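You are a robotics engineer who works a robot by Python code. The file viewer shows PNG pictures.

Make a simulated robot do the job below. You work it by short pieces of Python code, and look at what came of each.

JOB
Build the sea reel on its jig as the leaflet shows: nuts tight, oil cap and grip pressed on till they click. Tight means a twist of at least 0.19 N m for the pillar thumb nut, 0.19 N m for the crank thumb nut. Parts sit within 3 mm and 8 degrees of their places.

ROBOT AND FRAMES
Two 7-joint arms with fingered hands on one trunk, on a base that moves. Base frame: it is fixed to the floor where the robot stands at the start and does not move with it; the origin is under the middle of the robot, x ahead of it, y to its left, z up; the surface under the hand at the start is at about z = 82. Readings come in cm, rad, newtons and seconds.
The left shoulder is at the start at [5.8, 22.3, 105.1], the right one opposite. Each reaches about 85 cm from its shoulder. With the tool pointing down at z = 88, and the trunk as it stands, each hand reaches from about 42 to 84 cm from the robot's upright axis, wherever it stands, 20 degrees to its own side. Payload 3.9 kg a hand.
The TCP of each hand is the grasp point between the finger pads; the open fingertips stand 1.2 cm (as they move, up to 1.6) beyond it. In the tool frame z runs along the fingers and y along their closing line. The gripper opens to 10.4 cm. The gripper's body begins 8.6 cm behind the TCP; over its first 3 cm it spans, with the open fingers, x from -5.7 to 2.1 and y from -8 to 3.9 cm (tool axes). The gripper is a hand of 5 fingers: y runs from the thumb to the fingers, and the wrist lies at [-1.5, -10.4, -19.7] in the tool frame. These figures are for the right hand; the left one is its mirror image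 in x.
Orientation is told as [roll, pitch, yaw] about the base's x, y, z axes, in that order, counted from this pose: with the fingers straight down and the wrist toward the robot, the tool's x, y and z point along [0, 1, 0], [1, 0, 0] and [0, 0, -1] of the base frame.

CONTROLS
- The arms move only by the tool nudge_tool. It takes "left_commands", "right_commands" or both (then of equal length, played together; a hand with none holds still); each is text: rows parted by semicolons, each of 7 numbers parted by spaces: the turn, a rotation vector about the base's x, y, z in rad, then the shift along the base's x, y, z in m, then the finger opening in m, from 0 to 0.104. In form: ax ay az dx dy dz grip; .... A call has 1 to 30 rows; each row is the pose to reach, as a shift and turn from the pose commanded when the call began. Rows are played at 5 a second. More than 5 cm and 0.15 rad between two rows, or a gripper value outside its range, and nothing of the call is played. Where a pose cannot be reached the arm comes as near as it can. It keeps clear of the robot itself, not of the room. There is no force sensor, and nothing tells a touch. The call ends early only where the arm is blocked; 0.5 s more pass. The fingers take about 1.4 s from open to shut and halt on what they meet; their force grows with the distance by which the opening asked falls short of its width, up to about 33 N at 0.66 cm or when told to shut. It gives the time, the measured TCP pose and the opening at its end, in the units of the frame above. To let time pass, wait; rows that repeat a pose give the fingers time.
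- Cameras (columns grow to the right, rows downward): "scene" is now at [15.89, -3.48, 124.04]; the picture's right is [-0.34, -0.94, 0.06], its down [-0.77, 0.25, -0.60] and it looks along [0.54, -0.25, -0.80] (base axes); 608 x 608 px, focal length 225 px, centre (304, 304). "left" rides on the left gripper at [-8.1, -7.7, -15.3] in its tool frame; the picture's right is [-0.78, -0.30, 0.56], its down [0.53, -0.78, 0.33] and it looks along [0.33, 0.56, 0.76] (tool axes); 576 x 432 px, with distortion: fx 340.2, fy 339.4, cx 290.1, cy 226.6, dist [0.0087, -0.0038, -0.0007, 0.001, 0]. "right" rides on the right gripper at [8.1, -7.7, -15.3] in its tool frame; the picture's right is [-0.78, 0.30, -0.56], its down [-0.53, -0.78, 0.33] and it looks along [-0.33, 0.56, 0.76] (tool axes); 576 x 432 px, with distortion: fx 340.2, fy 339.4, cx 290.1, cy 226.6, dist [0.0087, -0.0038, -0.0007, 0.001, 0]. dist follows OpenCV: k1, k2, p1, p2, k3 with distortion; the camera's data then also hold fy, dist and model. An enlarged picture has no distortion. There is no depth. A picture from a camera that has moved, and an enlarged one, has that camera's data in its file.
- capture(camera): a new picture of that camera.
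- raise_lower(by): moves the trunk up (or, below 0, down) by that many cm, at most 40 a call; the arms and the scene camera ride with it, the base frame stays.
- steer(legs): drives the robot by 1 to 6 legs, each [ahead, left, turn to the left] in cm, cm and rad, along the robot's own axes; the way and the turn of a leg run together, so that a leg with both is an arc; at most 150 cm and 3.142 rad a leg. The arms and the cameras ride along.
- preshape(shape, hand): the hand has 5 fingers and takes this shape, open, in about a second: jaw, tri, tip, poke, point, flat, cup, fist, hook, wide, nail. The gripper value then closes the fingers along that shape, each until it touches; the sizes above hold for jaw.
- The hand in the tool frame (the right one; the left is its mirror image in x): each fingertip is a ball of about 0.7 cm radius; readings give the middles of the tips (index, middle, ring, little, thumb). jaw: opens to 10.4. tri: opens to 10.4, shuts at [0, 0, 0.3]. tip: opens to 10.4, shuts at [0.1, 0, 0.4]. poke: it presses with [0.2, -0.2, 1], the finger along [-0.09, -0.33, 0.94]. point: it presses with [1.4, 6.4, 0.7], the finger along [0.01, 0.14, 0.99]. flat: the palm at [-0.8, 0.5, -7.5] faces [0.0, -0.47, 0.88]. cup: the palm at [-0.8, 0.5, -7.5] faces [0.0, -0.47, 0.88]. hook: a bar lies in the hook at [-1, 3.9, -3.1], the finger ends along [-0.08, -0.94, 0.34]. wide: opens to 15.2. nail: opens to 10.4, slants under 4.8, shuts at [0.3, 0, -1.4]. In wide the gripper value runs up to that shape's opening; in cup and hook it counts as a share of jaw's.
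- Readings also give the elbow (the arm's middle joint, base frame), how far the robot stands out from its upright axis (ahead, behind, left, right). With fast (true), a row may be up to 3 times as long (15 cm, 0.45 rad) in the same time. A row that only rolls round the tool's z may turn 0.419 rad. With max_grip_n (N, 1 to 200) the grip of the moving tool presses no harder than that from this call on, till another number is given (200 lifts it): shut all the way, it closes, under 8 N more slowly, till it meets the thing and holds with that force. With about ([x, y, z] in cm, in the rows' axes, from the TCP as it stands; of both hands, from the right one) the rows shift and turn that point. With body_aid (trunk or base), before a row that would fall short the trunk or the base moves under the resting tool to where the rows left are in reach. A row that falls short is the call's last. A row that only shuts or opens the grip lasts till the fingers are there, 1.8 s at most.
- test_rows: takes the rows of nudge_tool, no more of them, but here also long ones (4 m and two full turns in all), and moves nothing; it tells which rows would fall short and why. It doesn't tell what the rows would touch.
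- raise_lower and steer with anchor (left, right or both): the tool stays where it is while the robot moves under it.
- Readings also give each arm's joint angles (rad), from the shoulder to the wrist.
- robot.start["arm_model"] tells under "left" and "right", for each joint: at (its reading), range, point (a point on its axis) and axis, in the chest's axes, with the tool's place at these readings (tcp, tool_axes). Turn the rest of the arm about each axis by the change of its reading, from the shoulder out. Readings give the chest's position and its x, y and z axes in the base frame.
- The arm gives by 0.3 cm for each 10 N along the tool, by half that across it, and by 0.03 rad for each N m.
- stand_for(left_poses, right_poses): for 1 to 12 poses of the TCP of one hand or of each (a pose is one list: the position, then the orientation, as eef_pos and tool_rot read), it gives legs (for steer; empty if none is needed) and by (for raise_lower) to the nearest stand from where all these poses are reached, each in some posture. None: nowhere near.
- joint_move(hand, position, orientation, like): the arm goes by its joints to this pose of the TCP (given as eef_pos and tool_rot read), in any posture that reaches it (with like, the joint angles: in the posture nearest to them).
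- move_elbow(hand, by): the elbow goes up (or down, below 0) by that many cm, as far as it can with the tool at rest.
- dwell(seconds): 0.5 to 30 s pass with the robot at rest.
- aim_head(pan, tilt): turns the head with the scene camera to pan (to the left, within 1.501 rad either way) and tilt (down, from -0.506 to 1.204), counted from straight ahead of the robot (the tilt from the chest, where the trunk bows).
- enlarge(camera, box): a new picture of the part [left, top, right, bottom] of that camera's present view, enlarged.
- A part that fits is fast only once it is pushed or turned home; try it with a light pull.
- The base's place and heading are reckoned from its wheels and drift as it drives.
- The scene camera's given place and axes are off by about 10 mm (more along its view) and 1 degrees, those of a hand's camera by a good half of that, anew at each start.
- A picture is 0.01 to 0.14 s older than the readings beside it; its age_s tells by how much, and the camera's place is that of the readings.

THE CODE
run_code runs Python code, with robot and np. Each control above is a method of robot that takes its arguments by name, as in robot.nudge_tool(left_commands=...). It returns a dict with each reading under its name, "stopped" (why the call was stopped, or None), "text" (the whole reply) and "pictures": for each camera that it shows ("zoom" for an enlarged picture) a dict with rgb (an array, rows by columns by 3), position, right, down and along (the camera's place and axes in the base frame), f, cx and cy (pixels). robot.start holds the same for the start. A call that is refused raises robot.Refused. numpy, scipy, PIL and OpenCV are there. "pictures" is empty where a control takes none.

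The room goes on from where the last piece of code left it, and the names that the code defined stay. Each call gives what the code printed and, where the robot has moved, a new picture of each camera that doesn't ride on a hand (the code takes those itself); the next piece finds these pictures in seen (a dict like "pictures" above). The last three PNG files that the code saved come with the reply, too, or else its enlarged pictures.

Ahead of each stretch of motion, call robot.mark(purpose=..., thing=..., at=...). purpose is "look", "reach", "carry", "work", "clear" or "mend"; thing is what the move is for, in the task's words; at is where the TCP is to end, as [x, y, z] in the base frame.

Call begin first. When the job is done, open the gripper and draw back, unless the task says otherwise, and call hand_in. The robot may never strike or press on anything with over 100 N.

Request:
begin()

```text
The code runs in /workdir/runs/start0.
time_s: 0.0
left_eef_pos: [52.05, -0.69, 115.11]
left_tool_rot: [0.002, 0.001, -0.001]
left_finger_gap: 10.39
left_shape: jaw
left_fingertips: [[-0.61, 5.8, 0.31], [1.03, 5.91, 0.41], [2.83, 5.98, 0.05], [4.39, 5.64, -1.92], [0.04, -6.0, 0.24]]
left_joint angles: [2.203, 0.19, -1.223, 1.377, -1.813, 1.838, -2.018]
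left_elbow: [34.18, 26.62, 120.46]
right_eef_pos: [35.64, -42.45, 115.09]
right_tool_rot: [0.0, 0.003, -0.001]
right_finger_gap: 10.35
right_shape: jaw
right_fingertips: [[0.62, 5.77, 0.33], [-1.1, 5.96, 0.37], [-2.78, 5.86, -0.05], [-4.26, 5.63, -1.92], [0.04, -5.84, 0.21]]
right_joint angles: [0.609, 1.946, 0.309, 1.833, 1.948, -1.559, 0.354]
right_elbow: [2.15, -52.7, 117.3]
trunk travel left (down, up): [-17.5, 21.6]
robot x, y, heading: [0.57, -0.1, 0.0]
stands out: [59.7, 42.4, 33.8, 60.1]
chest position: [1.96, -0.23, 105.75]
chest axes: [[0.9859, 0.0003, -0.1675], [0.0, 1.0, 0.0019], [0.1675, -0.0019, 0.9859]]
head pan, tilt: [-0.356, 0.773]
at 0 s; pictures: scene
```

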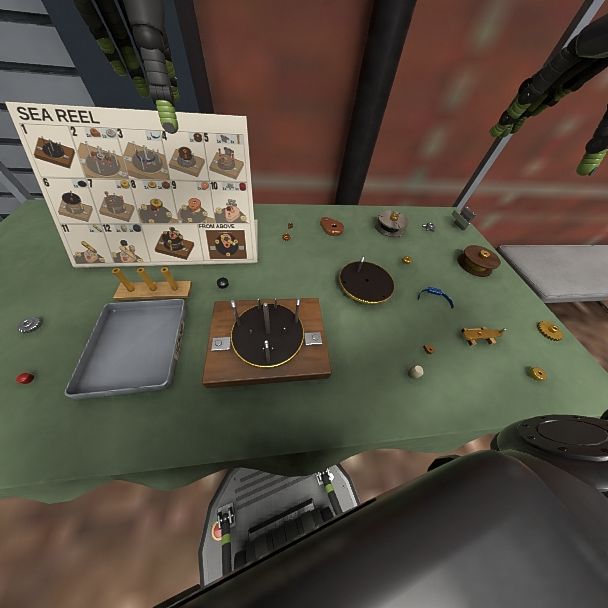

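```python
from PIL import Image
import os
print(robot.start.keys())
p=robot.start['pictures']['scene']
print({k:v for k,v in p.items() if k!='rgb'})
def zoom(cam,box,name=None):
    r=robot.enlarge(camera=cam,box=box)
    z=r['pictures']['zoom']
    if name: Image.fromarray(z['rgb']).save(name+'.png')
    return z
z=zoom('scene',[0,95,140,235],'a');print({k:(v if k!='rgb' else v.shape) for k,v in z.items()})
z=zoom('scene',[120,100,260,240],'b')
z=zoom('scene',[60,170,260,280],'c')
```

```text
dict_keys(['stopped', 'text', 'time_s', 'left_eef_pos', 'left_tool_rot', 'left_finger_gap', 'left_shape', 'left_fingertips', 'left_joint angles', 'left_elbow', 'right_eef_pos', 'right_tool_rot', 'right_finger_gap', 'right_shape', 'right_fingertips', 'right_joint angles', 'right_elbow', 'trunk travel left (down, up)', 'robot x, y, heading', 'stands out', 'chest position', 'chest axes', 'head pan, tilt', 'pictures', 'arm_model'])
{'position': array([ 15.89,  -3.48, 124.04]), 'right': array([-0.3442, -0.9372,  0.0567]), 'down': array([-0.7654,  0.2451, -0.5951]), 'along': array([ 0.5438, -0.2482, -0.8017]), 'f': 224.7, 'cx': 304.0, 'cy': 304.0, 'age_s': 0.098}
{'position': array([ 15.89,  -3.48, 124.04]), 'right': array([-0.3442, -0.9372,  0.0567]), 'down': array([-0.7654,  0.2451, -0.5951]), 'along': array([ 0.5438, -0.2482, -0.8017]), 'f': 975.9, 'cx': 1320.2, 'cy': 907.7, 'age_s': 0.098, 'rgb': (608, 608, 3)}
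at 0 s; pictures: a.png, b.png, c.png
```

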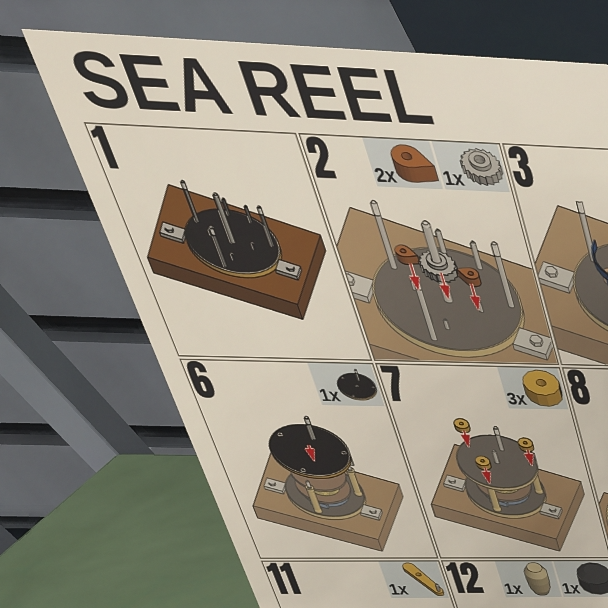

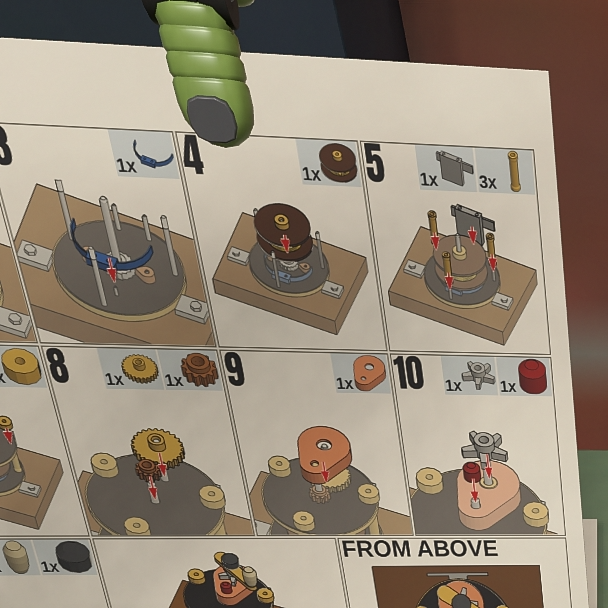

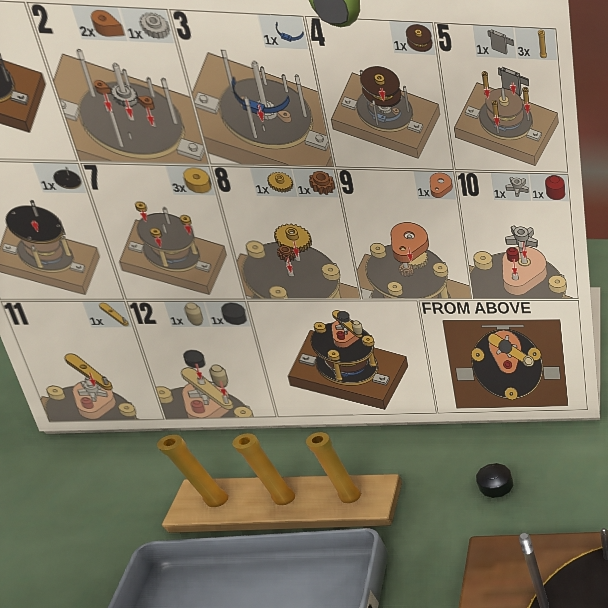

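```python
def zs(cam,cx,cy,s,name=None,up=1):
    z=zoom(cam,[cx-s/2,cy-s/2,cx+s/2,cy+s/2])
    if name:
        im=Image.fromarray(z['rgb'])
        if up!=1: im=im.resize((int(im.width*up),int(im.height*up)),Image.LANCZOS)
        im.save(name+'.png')
    return z
zs('scene',52,150,64,'a',1.5);zs('scene',99,153,64,'b',1.5);zs('scene',143,153,64,'c',1.5)
```

```text
at 0 s; pictures: a.png, b.png, c.png
```

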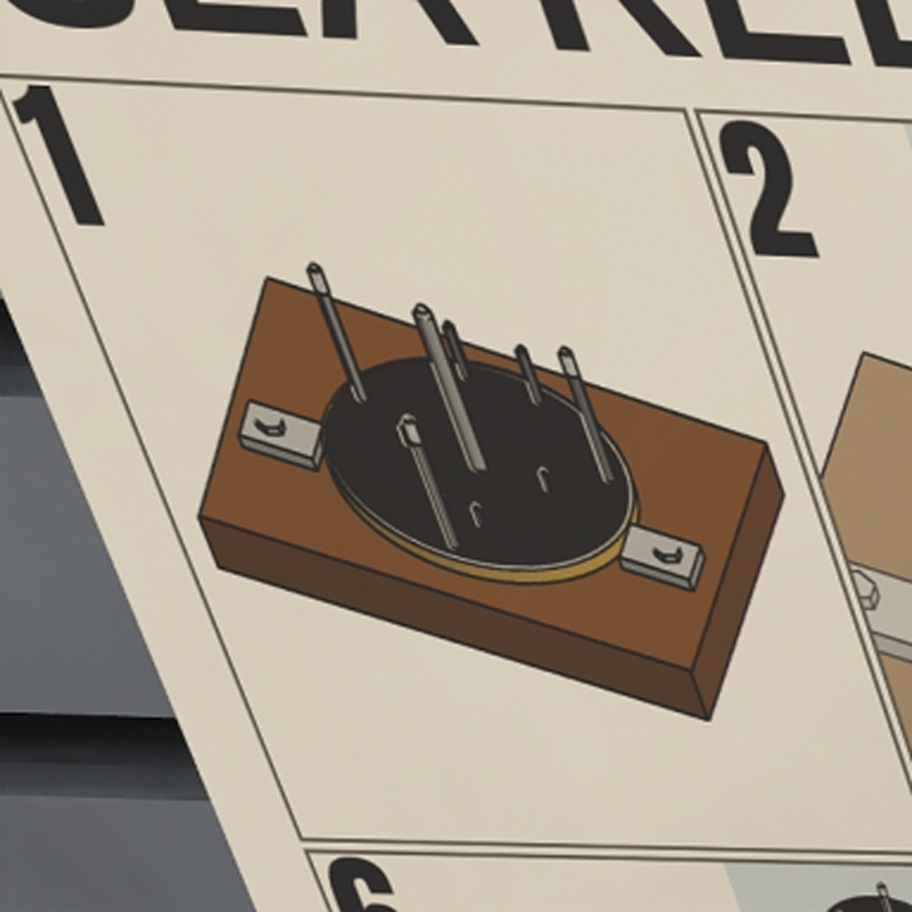

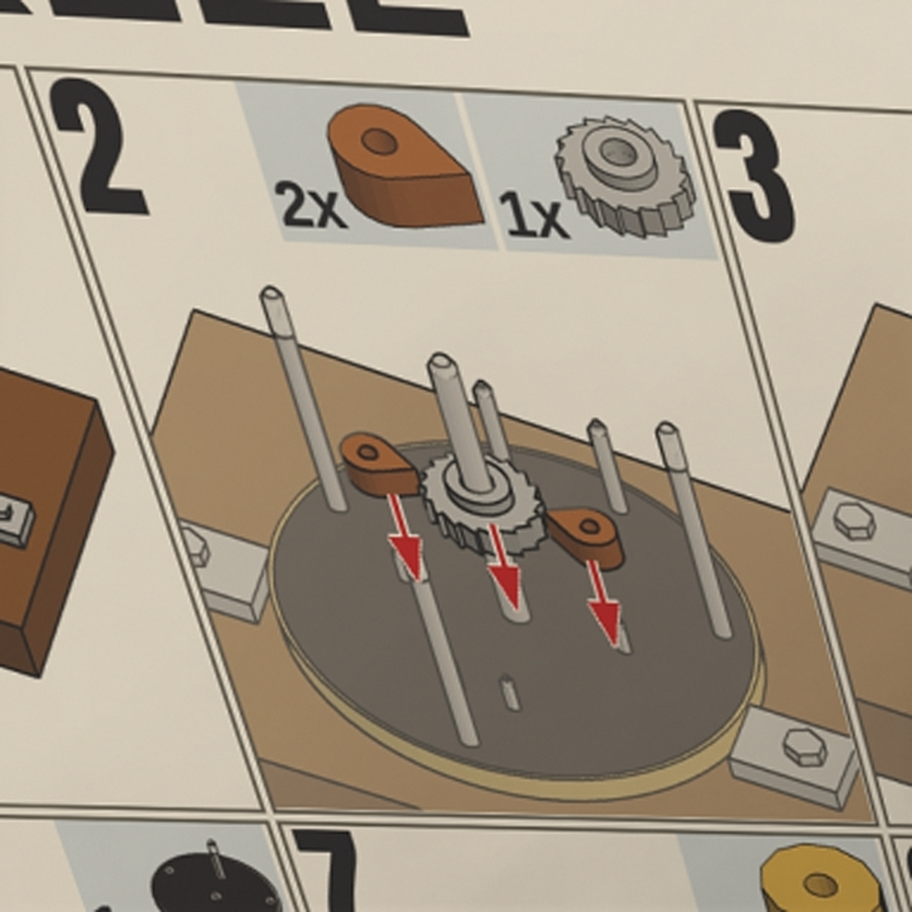

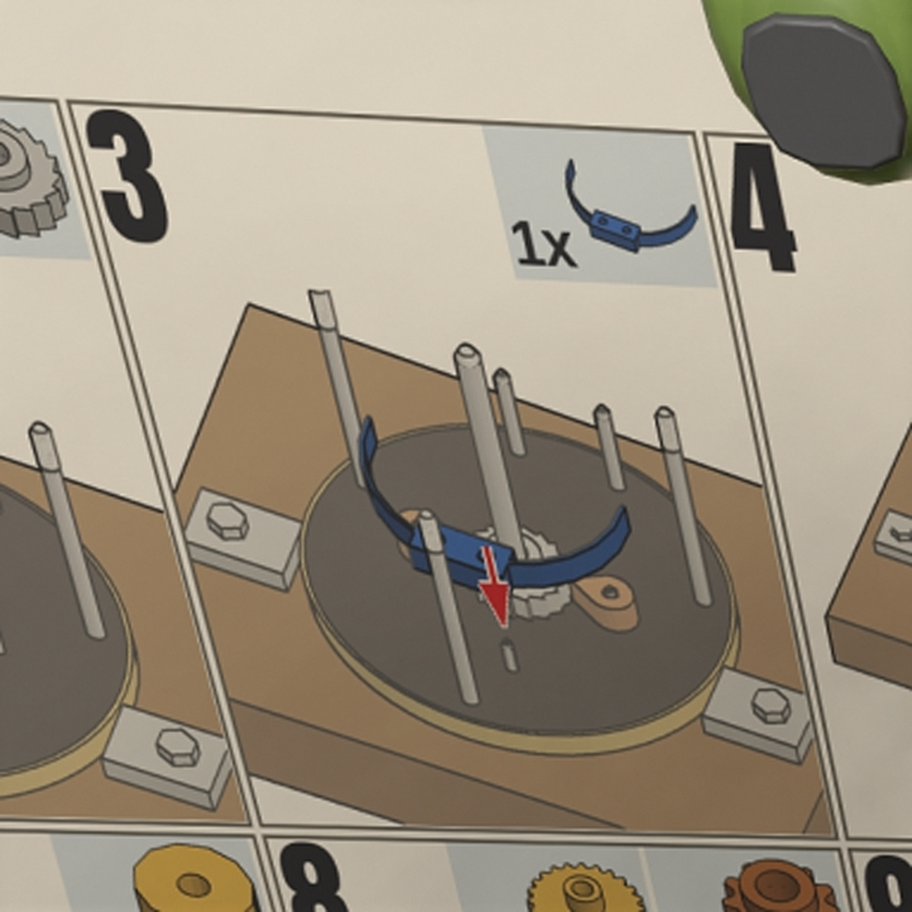

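```python
zs('scene',184,154,60,'a',1.5);zs('scene',226,155,60,'b',1.5);zs('scene',92,201,90,'c',1.5)
```

```text
at 0 s; pictures: a.png, b.png, c.png
```

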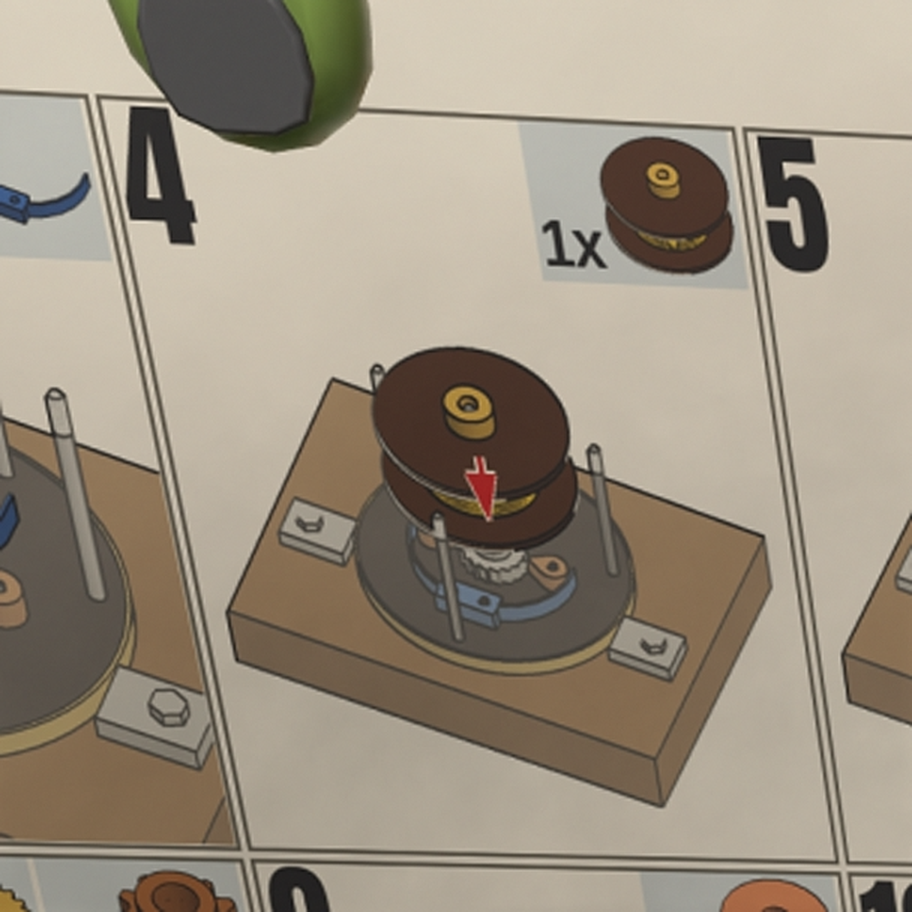

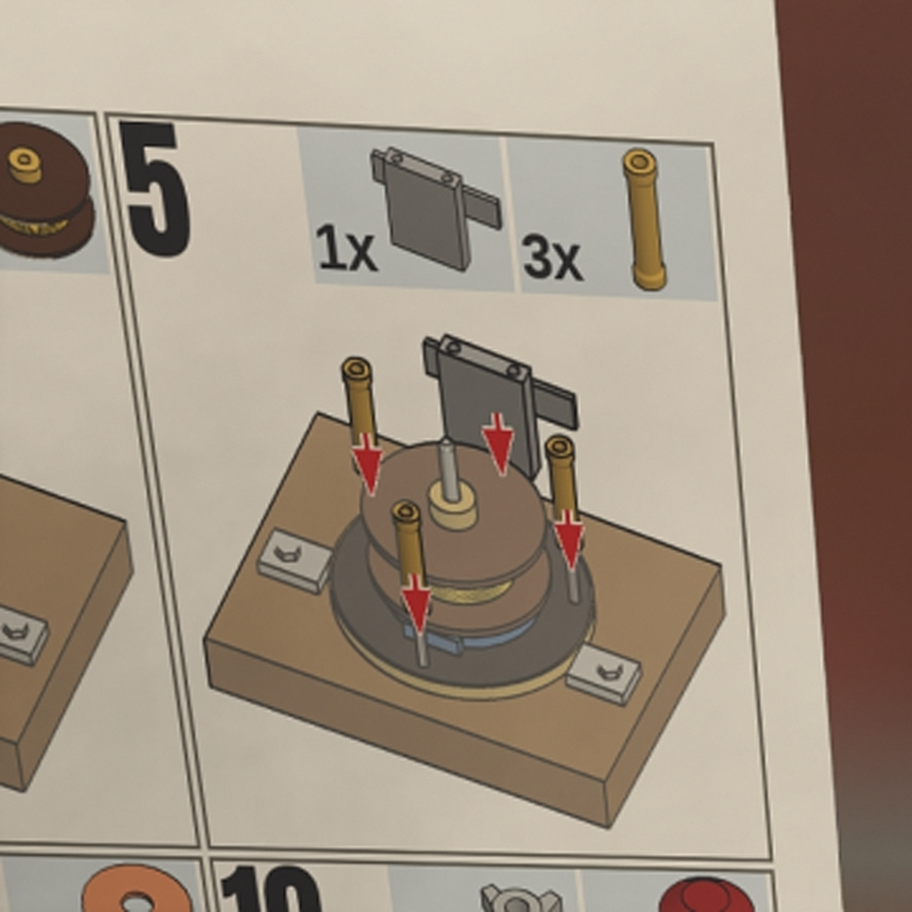

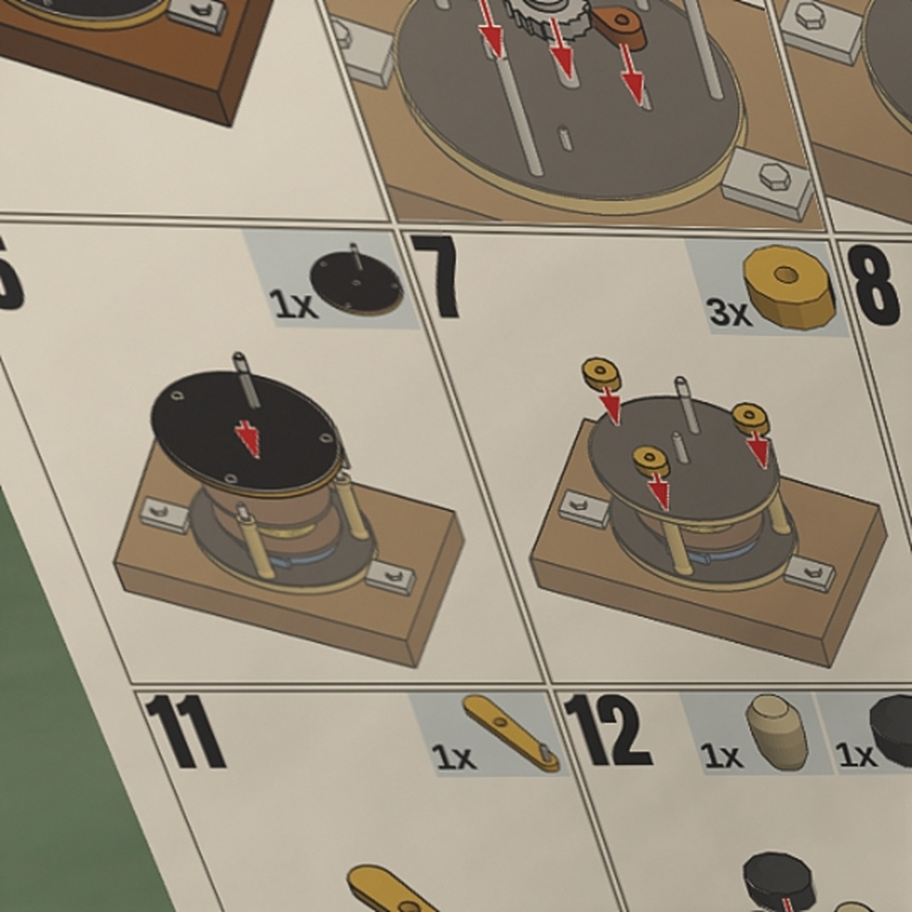

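```python
zs('scene',155,202,56,'a',1.5);zs('scene',192,202,56,'b',1.5);zs('scene',229,202,56,'c',1.5)
```

```text
at 0 s; pictures: a.png, b.png, c.png
```

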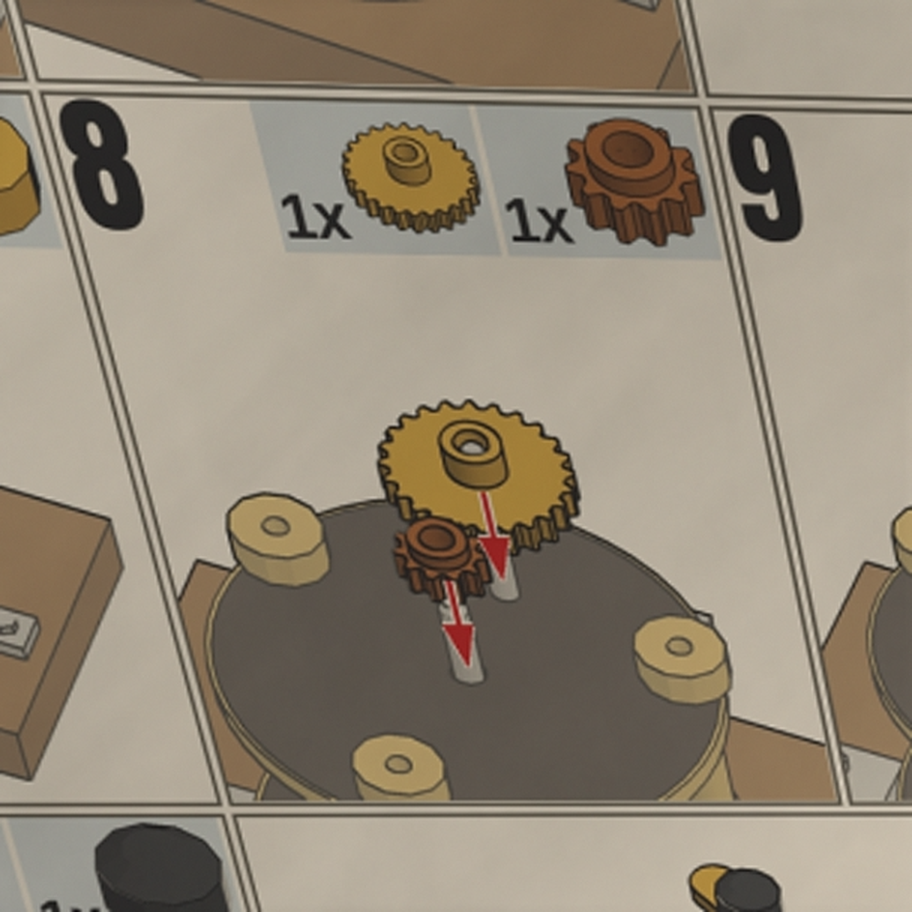

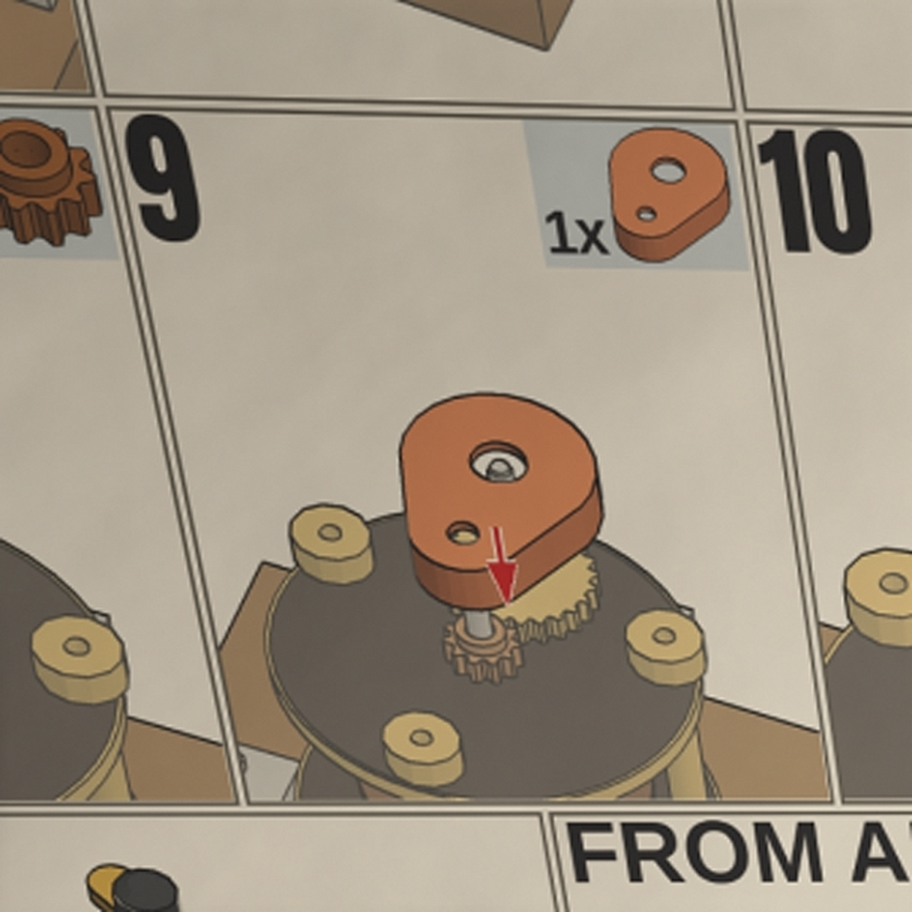

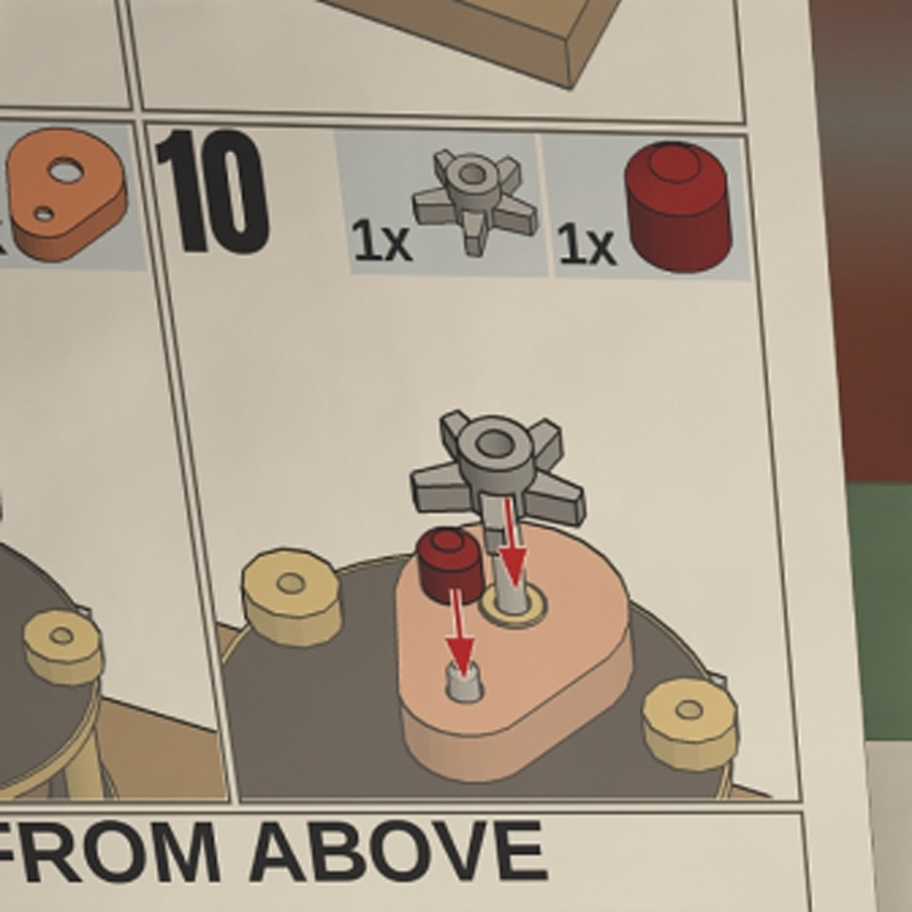

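```python
zs('scene',107,243,90,'a',1.5);zs('scene',175,243,56,'b',1.5);zs('scene',226,243,50,'c',1.5)
```

```text
at 0 s; pictures: a.png, b.png, c.png
```

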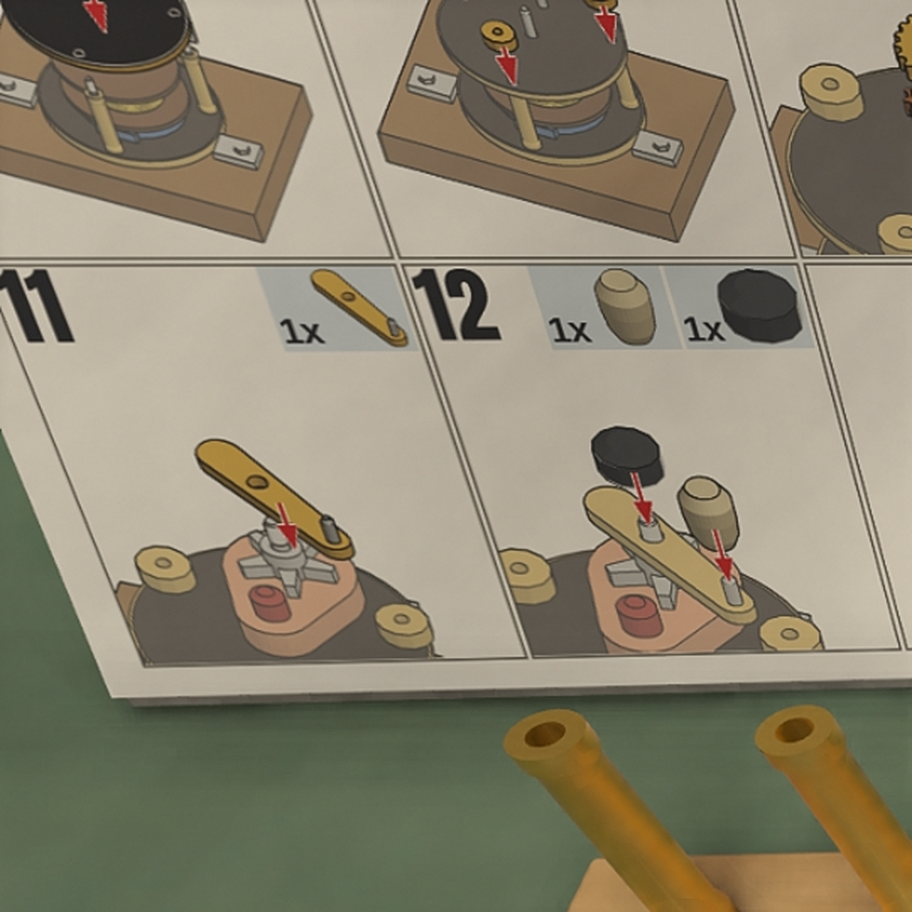

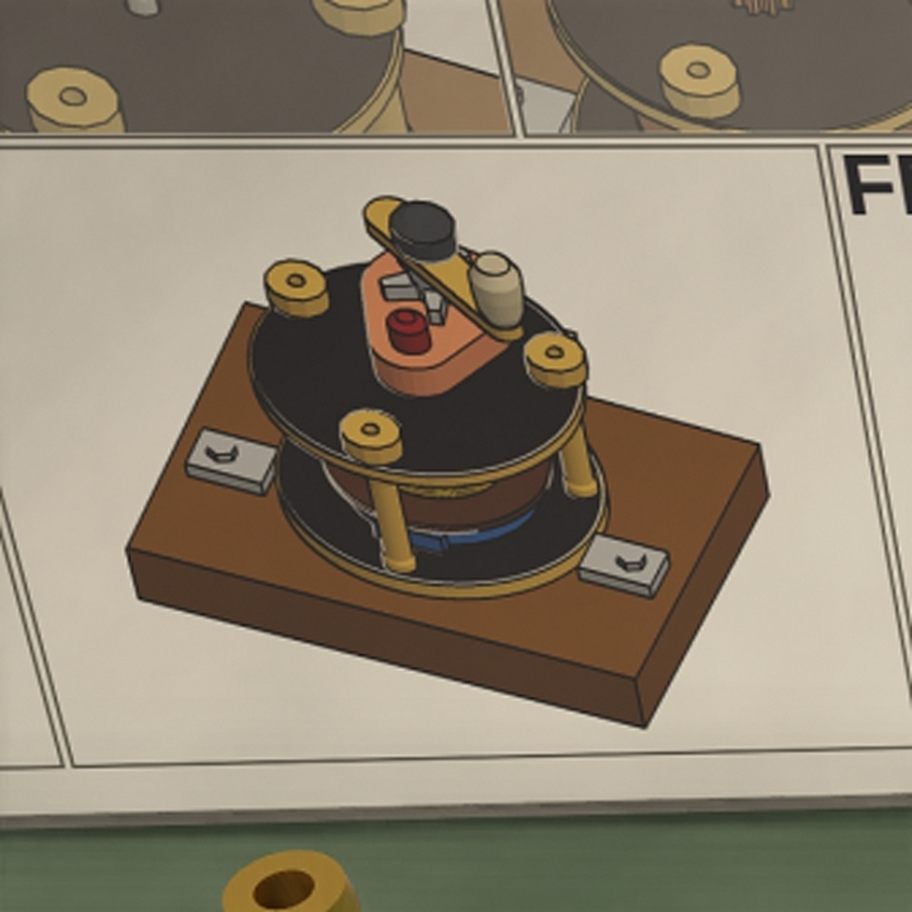

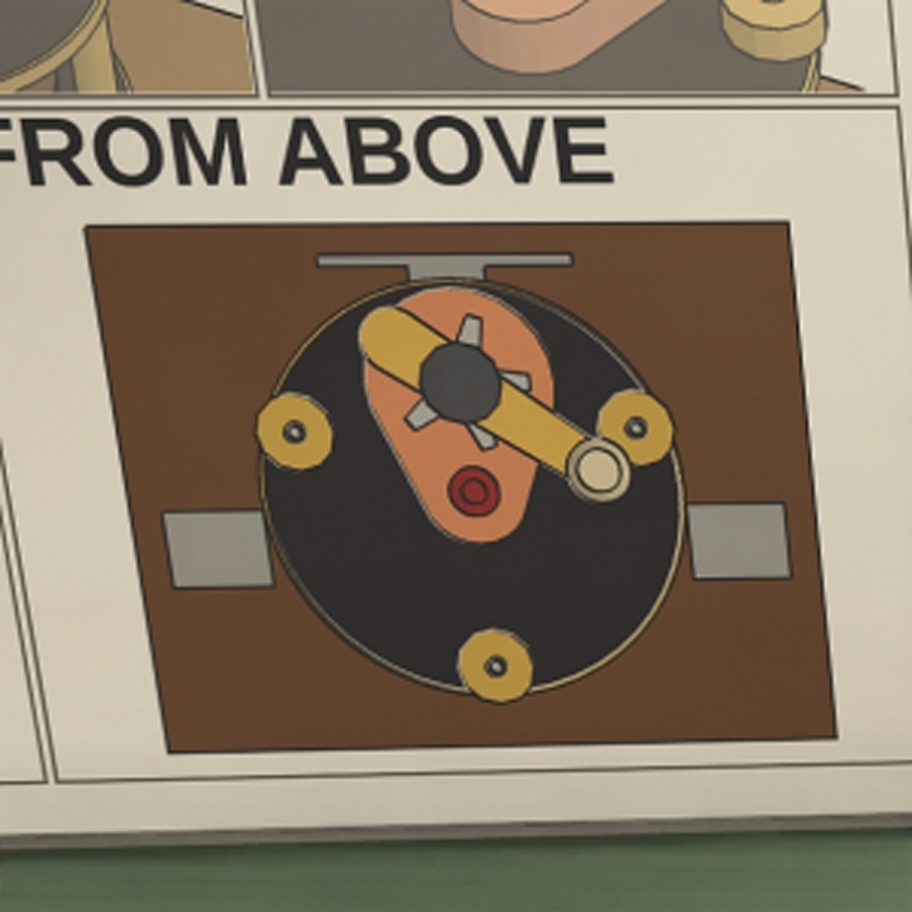

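```python
zs('scene',267,335,130,'a',1.5);zs('scene',340,250,150,'b',1.5);zs('scene',450,250,130,'c',1.5)
```

```text
at 0 s; pictures: a.png, b.png, c.png
```

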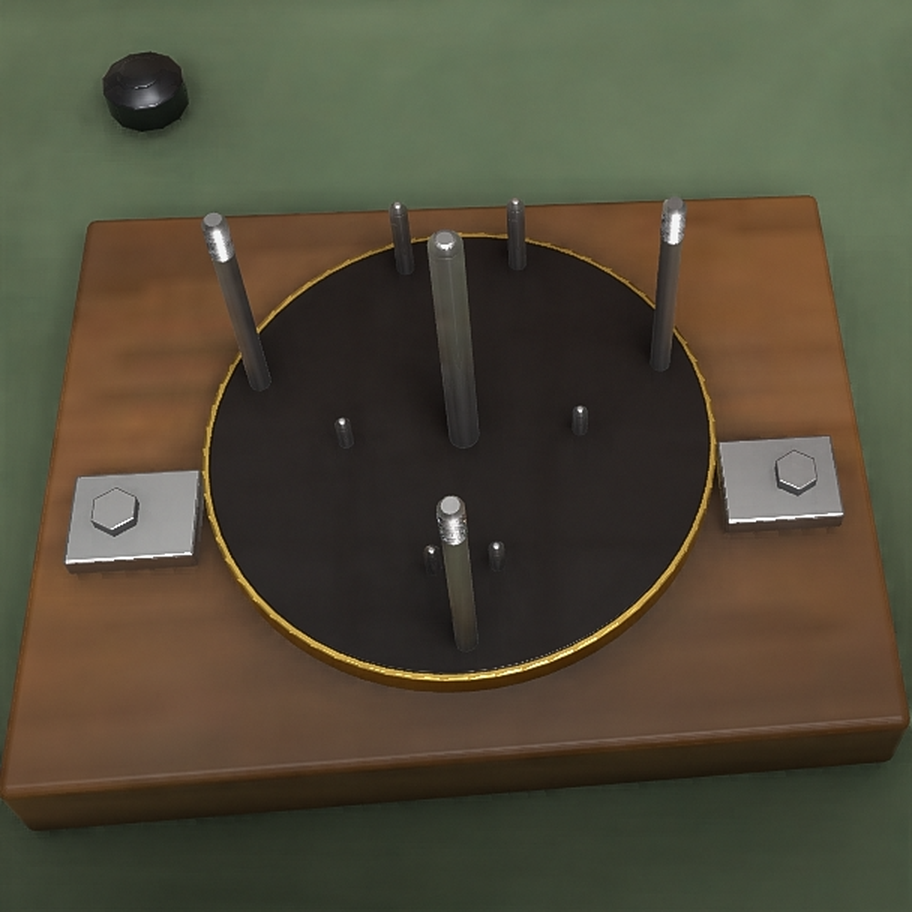

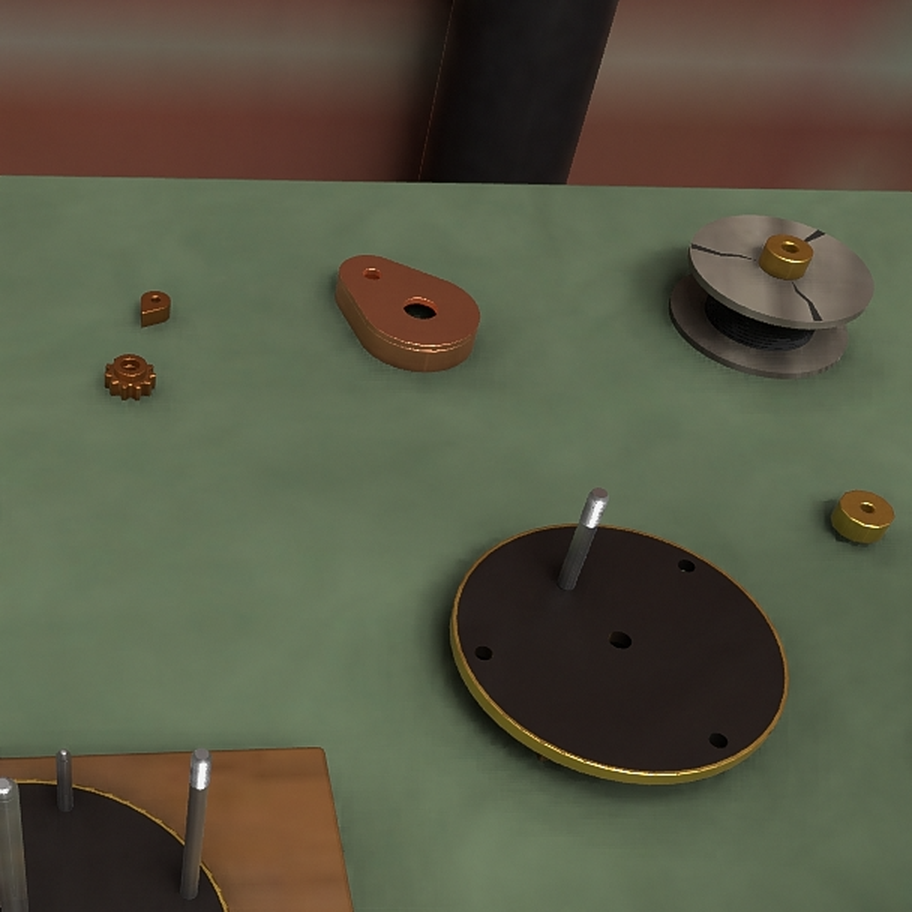

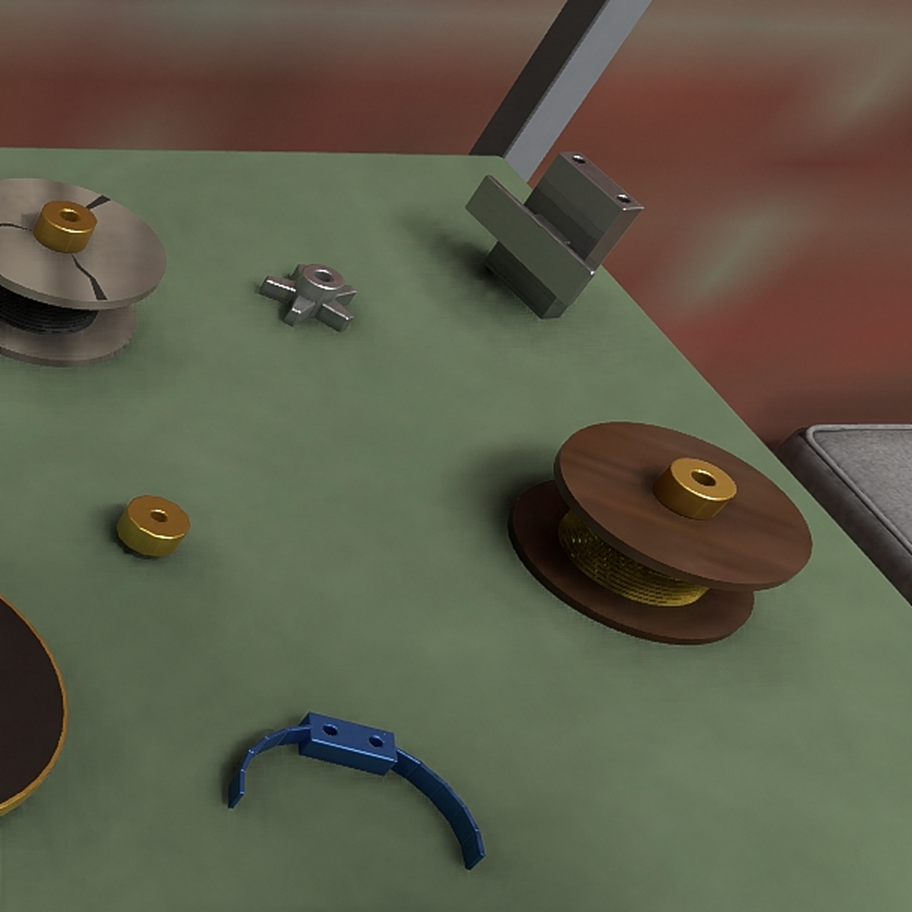

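```python
zs('scene',485,340,170,'a',1.5);zs('scene',70,345,150,'b',1.5);zs('scene',175,295,130,'c',1.5)
```

```text
Traceback (most recent call last):
  File "code7", line 1, in <module>
    zs('scene',485,340,170,'a',1.5);zs('scene',70,345,150,'b',1.5);zs('scene',175,295,130,'c',1.5)
                                    ~~^^^^^^^^^^^^^^^^^^^^^^^^^^^^
  File "code2", line 3, in zs
    z=zoom(cam,[cx-s/2,cy-s/2,cx+s/2,cy+s/2])
  File "code1", line 8, in zoom
    r=robot.enlarge(camera=cam,box=box)
Refused: -5.0 is not a number from 0 to 608
at 0 s; pictures: a.png
```

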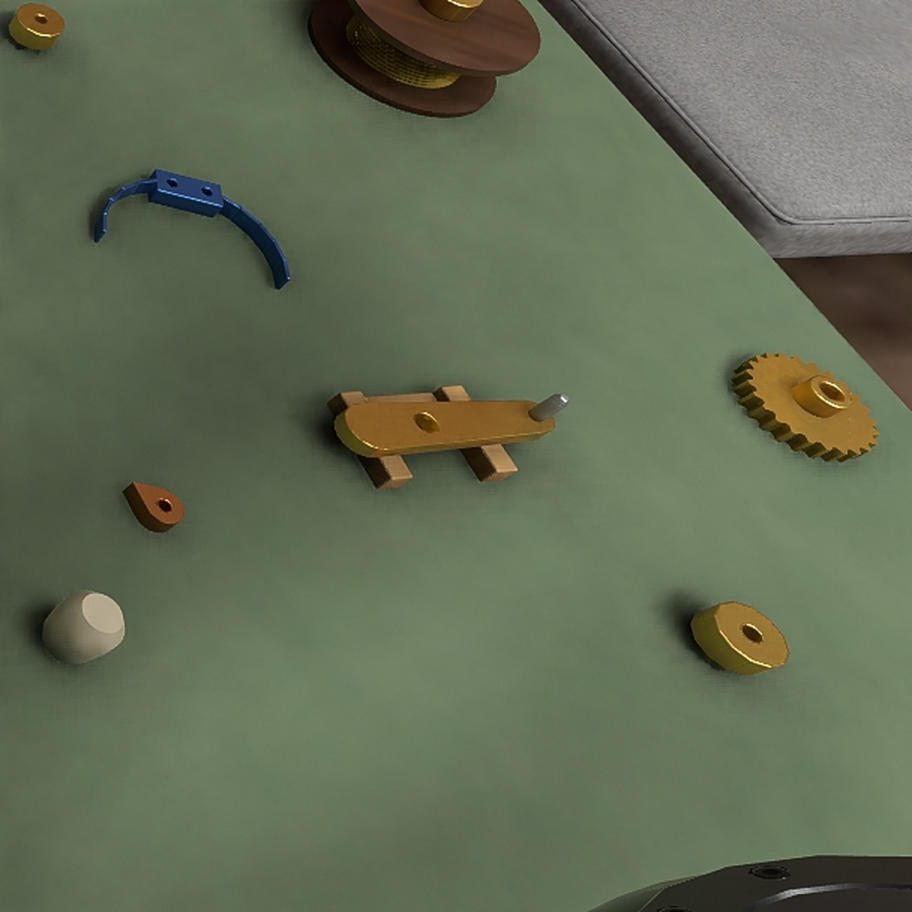

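```python
zs('scene',75,345,150,'a',1.5)
for c,n in (('left','b'),('right','c')):
    r=robot.capture(camera=c); p=r['pictures'][c]; Image.fromarray(p['rgb']).resize((1152,864)).save(n+'.png'); print({k:v for k,v in p.items() if k!='rgb'})
print(robot.start['arm_model'])
print(robot.start['text'])
```

```text
{'position': array([ 44.41,  -8.73, 130.37]), 'right': array([-0.2964, -0.7755, -0.5575]), 'down': array([-0.7768,  0.5354, -0.3316]), 'along': array([ 0.5556,  0.3347, -0.7611]), 'f': 340.2, 'cx': 290.1, 'cy': 226.6, 'fy': 339.4, 'dist': array([ 0.0087, -0.0038, -0.0007,  0.001 ,  0.    ]), 'model': 'radial', 'age_s': 0.134}
{'position': array([ 27.98, -34.5 , 130.33]), 'right': array([ 0.2962, -0.777 ,  0.5554]), 'down': array([-0.7775, -0.534 , -0.3324]), 'along': array([ 0.5549, -0.3334, -0.7622]), 'f': 340.2, 'cx': 290.1, 'cy': 226.6, 'fy': 339.4, 'dist': array([ 0.0087, -0.0038, -0.0007,  0.001 ,  0.    ]), 'model': 'radial', 'age_s': 0.125}
{'left': {'at': [2.2033, 0.18954, -1.22278, 1.37724, -1.81305, 1.83731, -2.01708], 'range': [[-1.15192, 2.96706], [-0.40143, 2.56563], [-2.56563, 2.56563], [0.03491, 2.51327], [-2.86234, 2.86234], [-2.00713, 2.00713], [-3.00197, 3.00197]], 'point': [[3.89, 15.56, 0.02], [3.89, 22.51, 0.01], [11.67, 24.37, 5.72], [29.71, 26.86, 19.8], [32.19, 19.18, 25.5], [34.13, 1.32, 35.49], [38.13, 1.3, 31.72]], 'axis': [[-0.0003, -1.0, 0.0019], [-0.5919, 0.0017, 0.806], [-0.7916, -0.1892, -0.581], [0.6081, -0.3365, -0.719], [-0.094, 0.8688, -0.4861], [0.6194, 0.4333, 0.6547], [-0.7271, 0.0023, 0.6865]], 'slides': [False, False, False, False, False, False, False], 'tcp': [47.73, -0.24, 17.8], 'tool_axes': [[0.0004, 1.0, -0.0029], [0.9859, 0.0001, 0.1676], [0.1676, -0.0029, -0.9859]]}, 'right': {'at': [0.60929, 1.94604, 0.30823, 1.8319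, 1.94726, -1.55893, 0.3543], 'range': [[-1.15192, 2.96706], [-0.40143, 2.56563], [-2.56563, 2.56563], [0.03491, 2.51327], [-2.86234, 2.86234], [-2.00713, 2.00713], [-3.00197, 3.00197]], 'point': [[3.88, -15.15, 0.08], [3.88, -22.1, 0.09], [1.81, -31.24, 3.06], [-1.77, -52.33, 11.55], [4.45, -50.7, 19.04], [17.87, -43.53, 32.87], [21.87, -43.54, 29.1]], 'axis': [[-0.0003, -1.0, 0.0019], [-0.8195, -0.0008, -0.573], [-0.2104, -0.9297, 0.3022], [-0.7565, 0.3506, 0.5521], [0.6526, 0.3486, 0.6728], [0.2377, -0.9372, 0.2551], [0.7271, -0.0024, -0.6865]], 'slides': [False, False, False, False, False, False, False], 'tcp': [31.48, -42.09, 15.18], 'tool_axes': [[0.0005, 1.0, -0.003], [0.9859, 0.0, 0.1676], [0.1676, -0.003, -0.9859]]}}
time_s: 0.0
left_eef_pos: [52.05, -0.69, 115.11]
left_tool_rot: [0.002, 0.001, -0.001]
left_finger_gap: 10.39
left_shape: jaw
left_fingertips: [[-0.61, 5.8, 0.31], [1.03, 5.91, 0.41], [2.83, 5.98, 0.05], [4.39, 5.64, -1.92], [0.04, -6.0, 0.24]]
left_joint angles: [2.203, 0.19, -1.223, 1.377, -1.813, 1.838, -2.018]
left_elbow: [34.18, 26.62, 120.46]
right_eef_pos: [35.64, -42.45, 115.09]
right_tool_rot: [0.0, 0.003, -0.001]
right_finger_gap: 10.35
right_shape: jaw
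right_fingertips: [[0.62, 5.77, 0.33], [-1.1, 5.96, 0.37], [-2.78, 5.86, -0.05], [-4.26, 5.63, -1.92], [0.04, -5.84, 0.21]]
right_joint angles: [0.609, 1.946, 0.309, 1.833, 1.948, -1.559, 0.354]
right_elbow: [2.15, -52.7, 117.3]
trunk travel left (down, up): [-17.5, 21.6]
robot x, y, heading: [0.57, -0.1, 0.0]
stands out: [59.7, 42.4, 33.8, 60.1]
chest position: [1.96, -0.23, 105.75]
chest axes: [[0.9859, 0.0003, -0.1675], [0.0, 1.0, 0.0019], [0.1675, -0.0019, 0.9859]]
head pan, tilt: [-0.356, 0.773]
at 0 s; pictures: a.png, b.png, c.png
```

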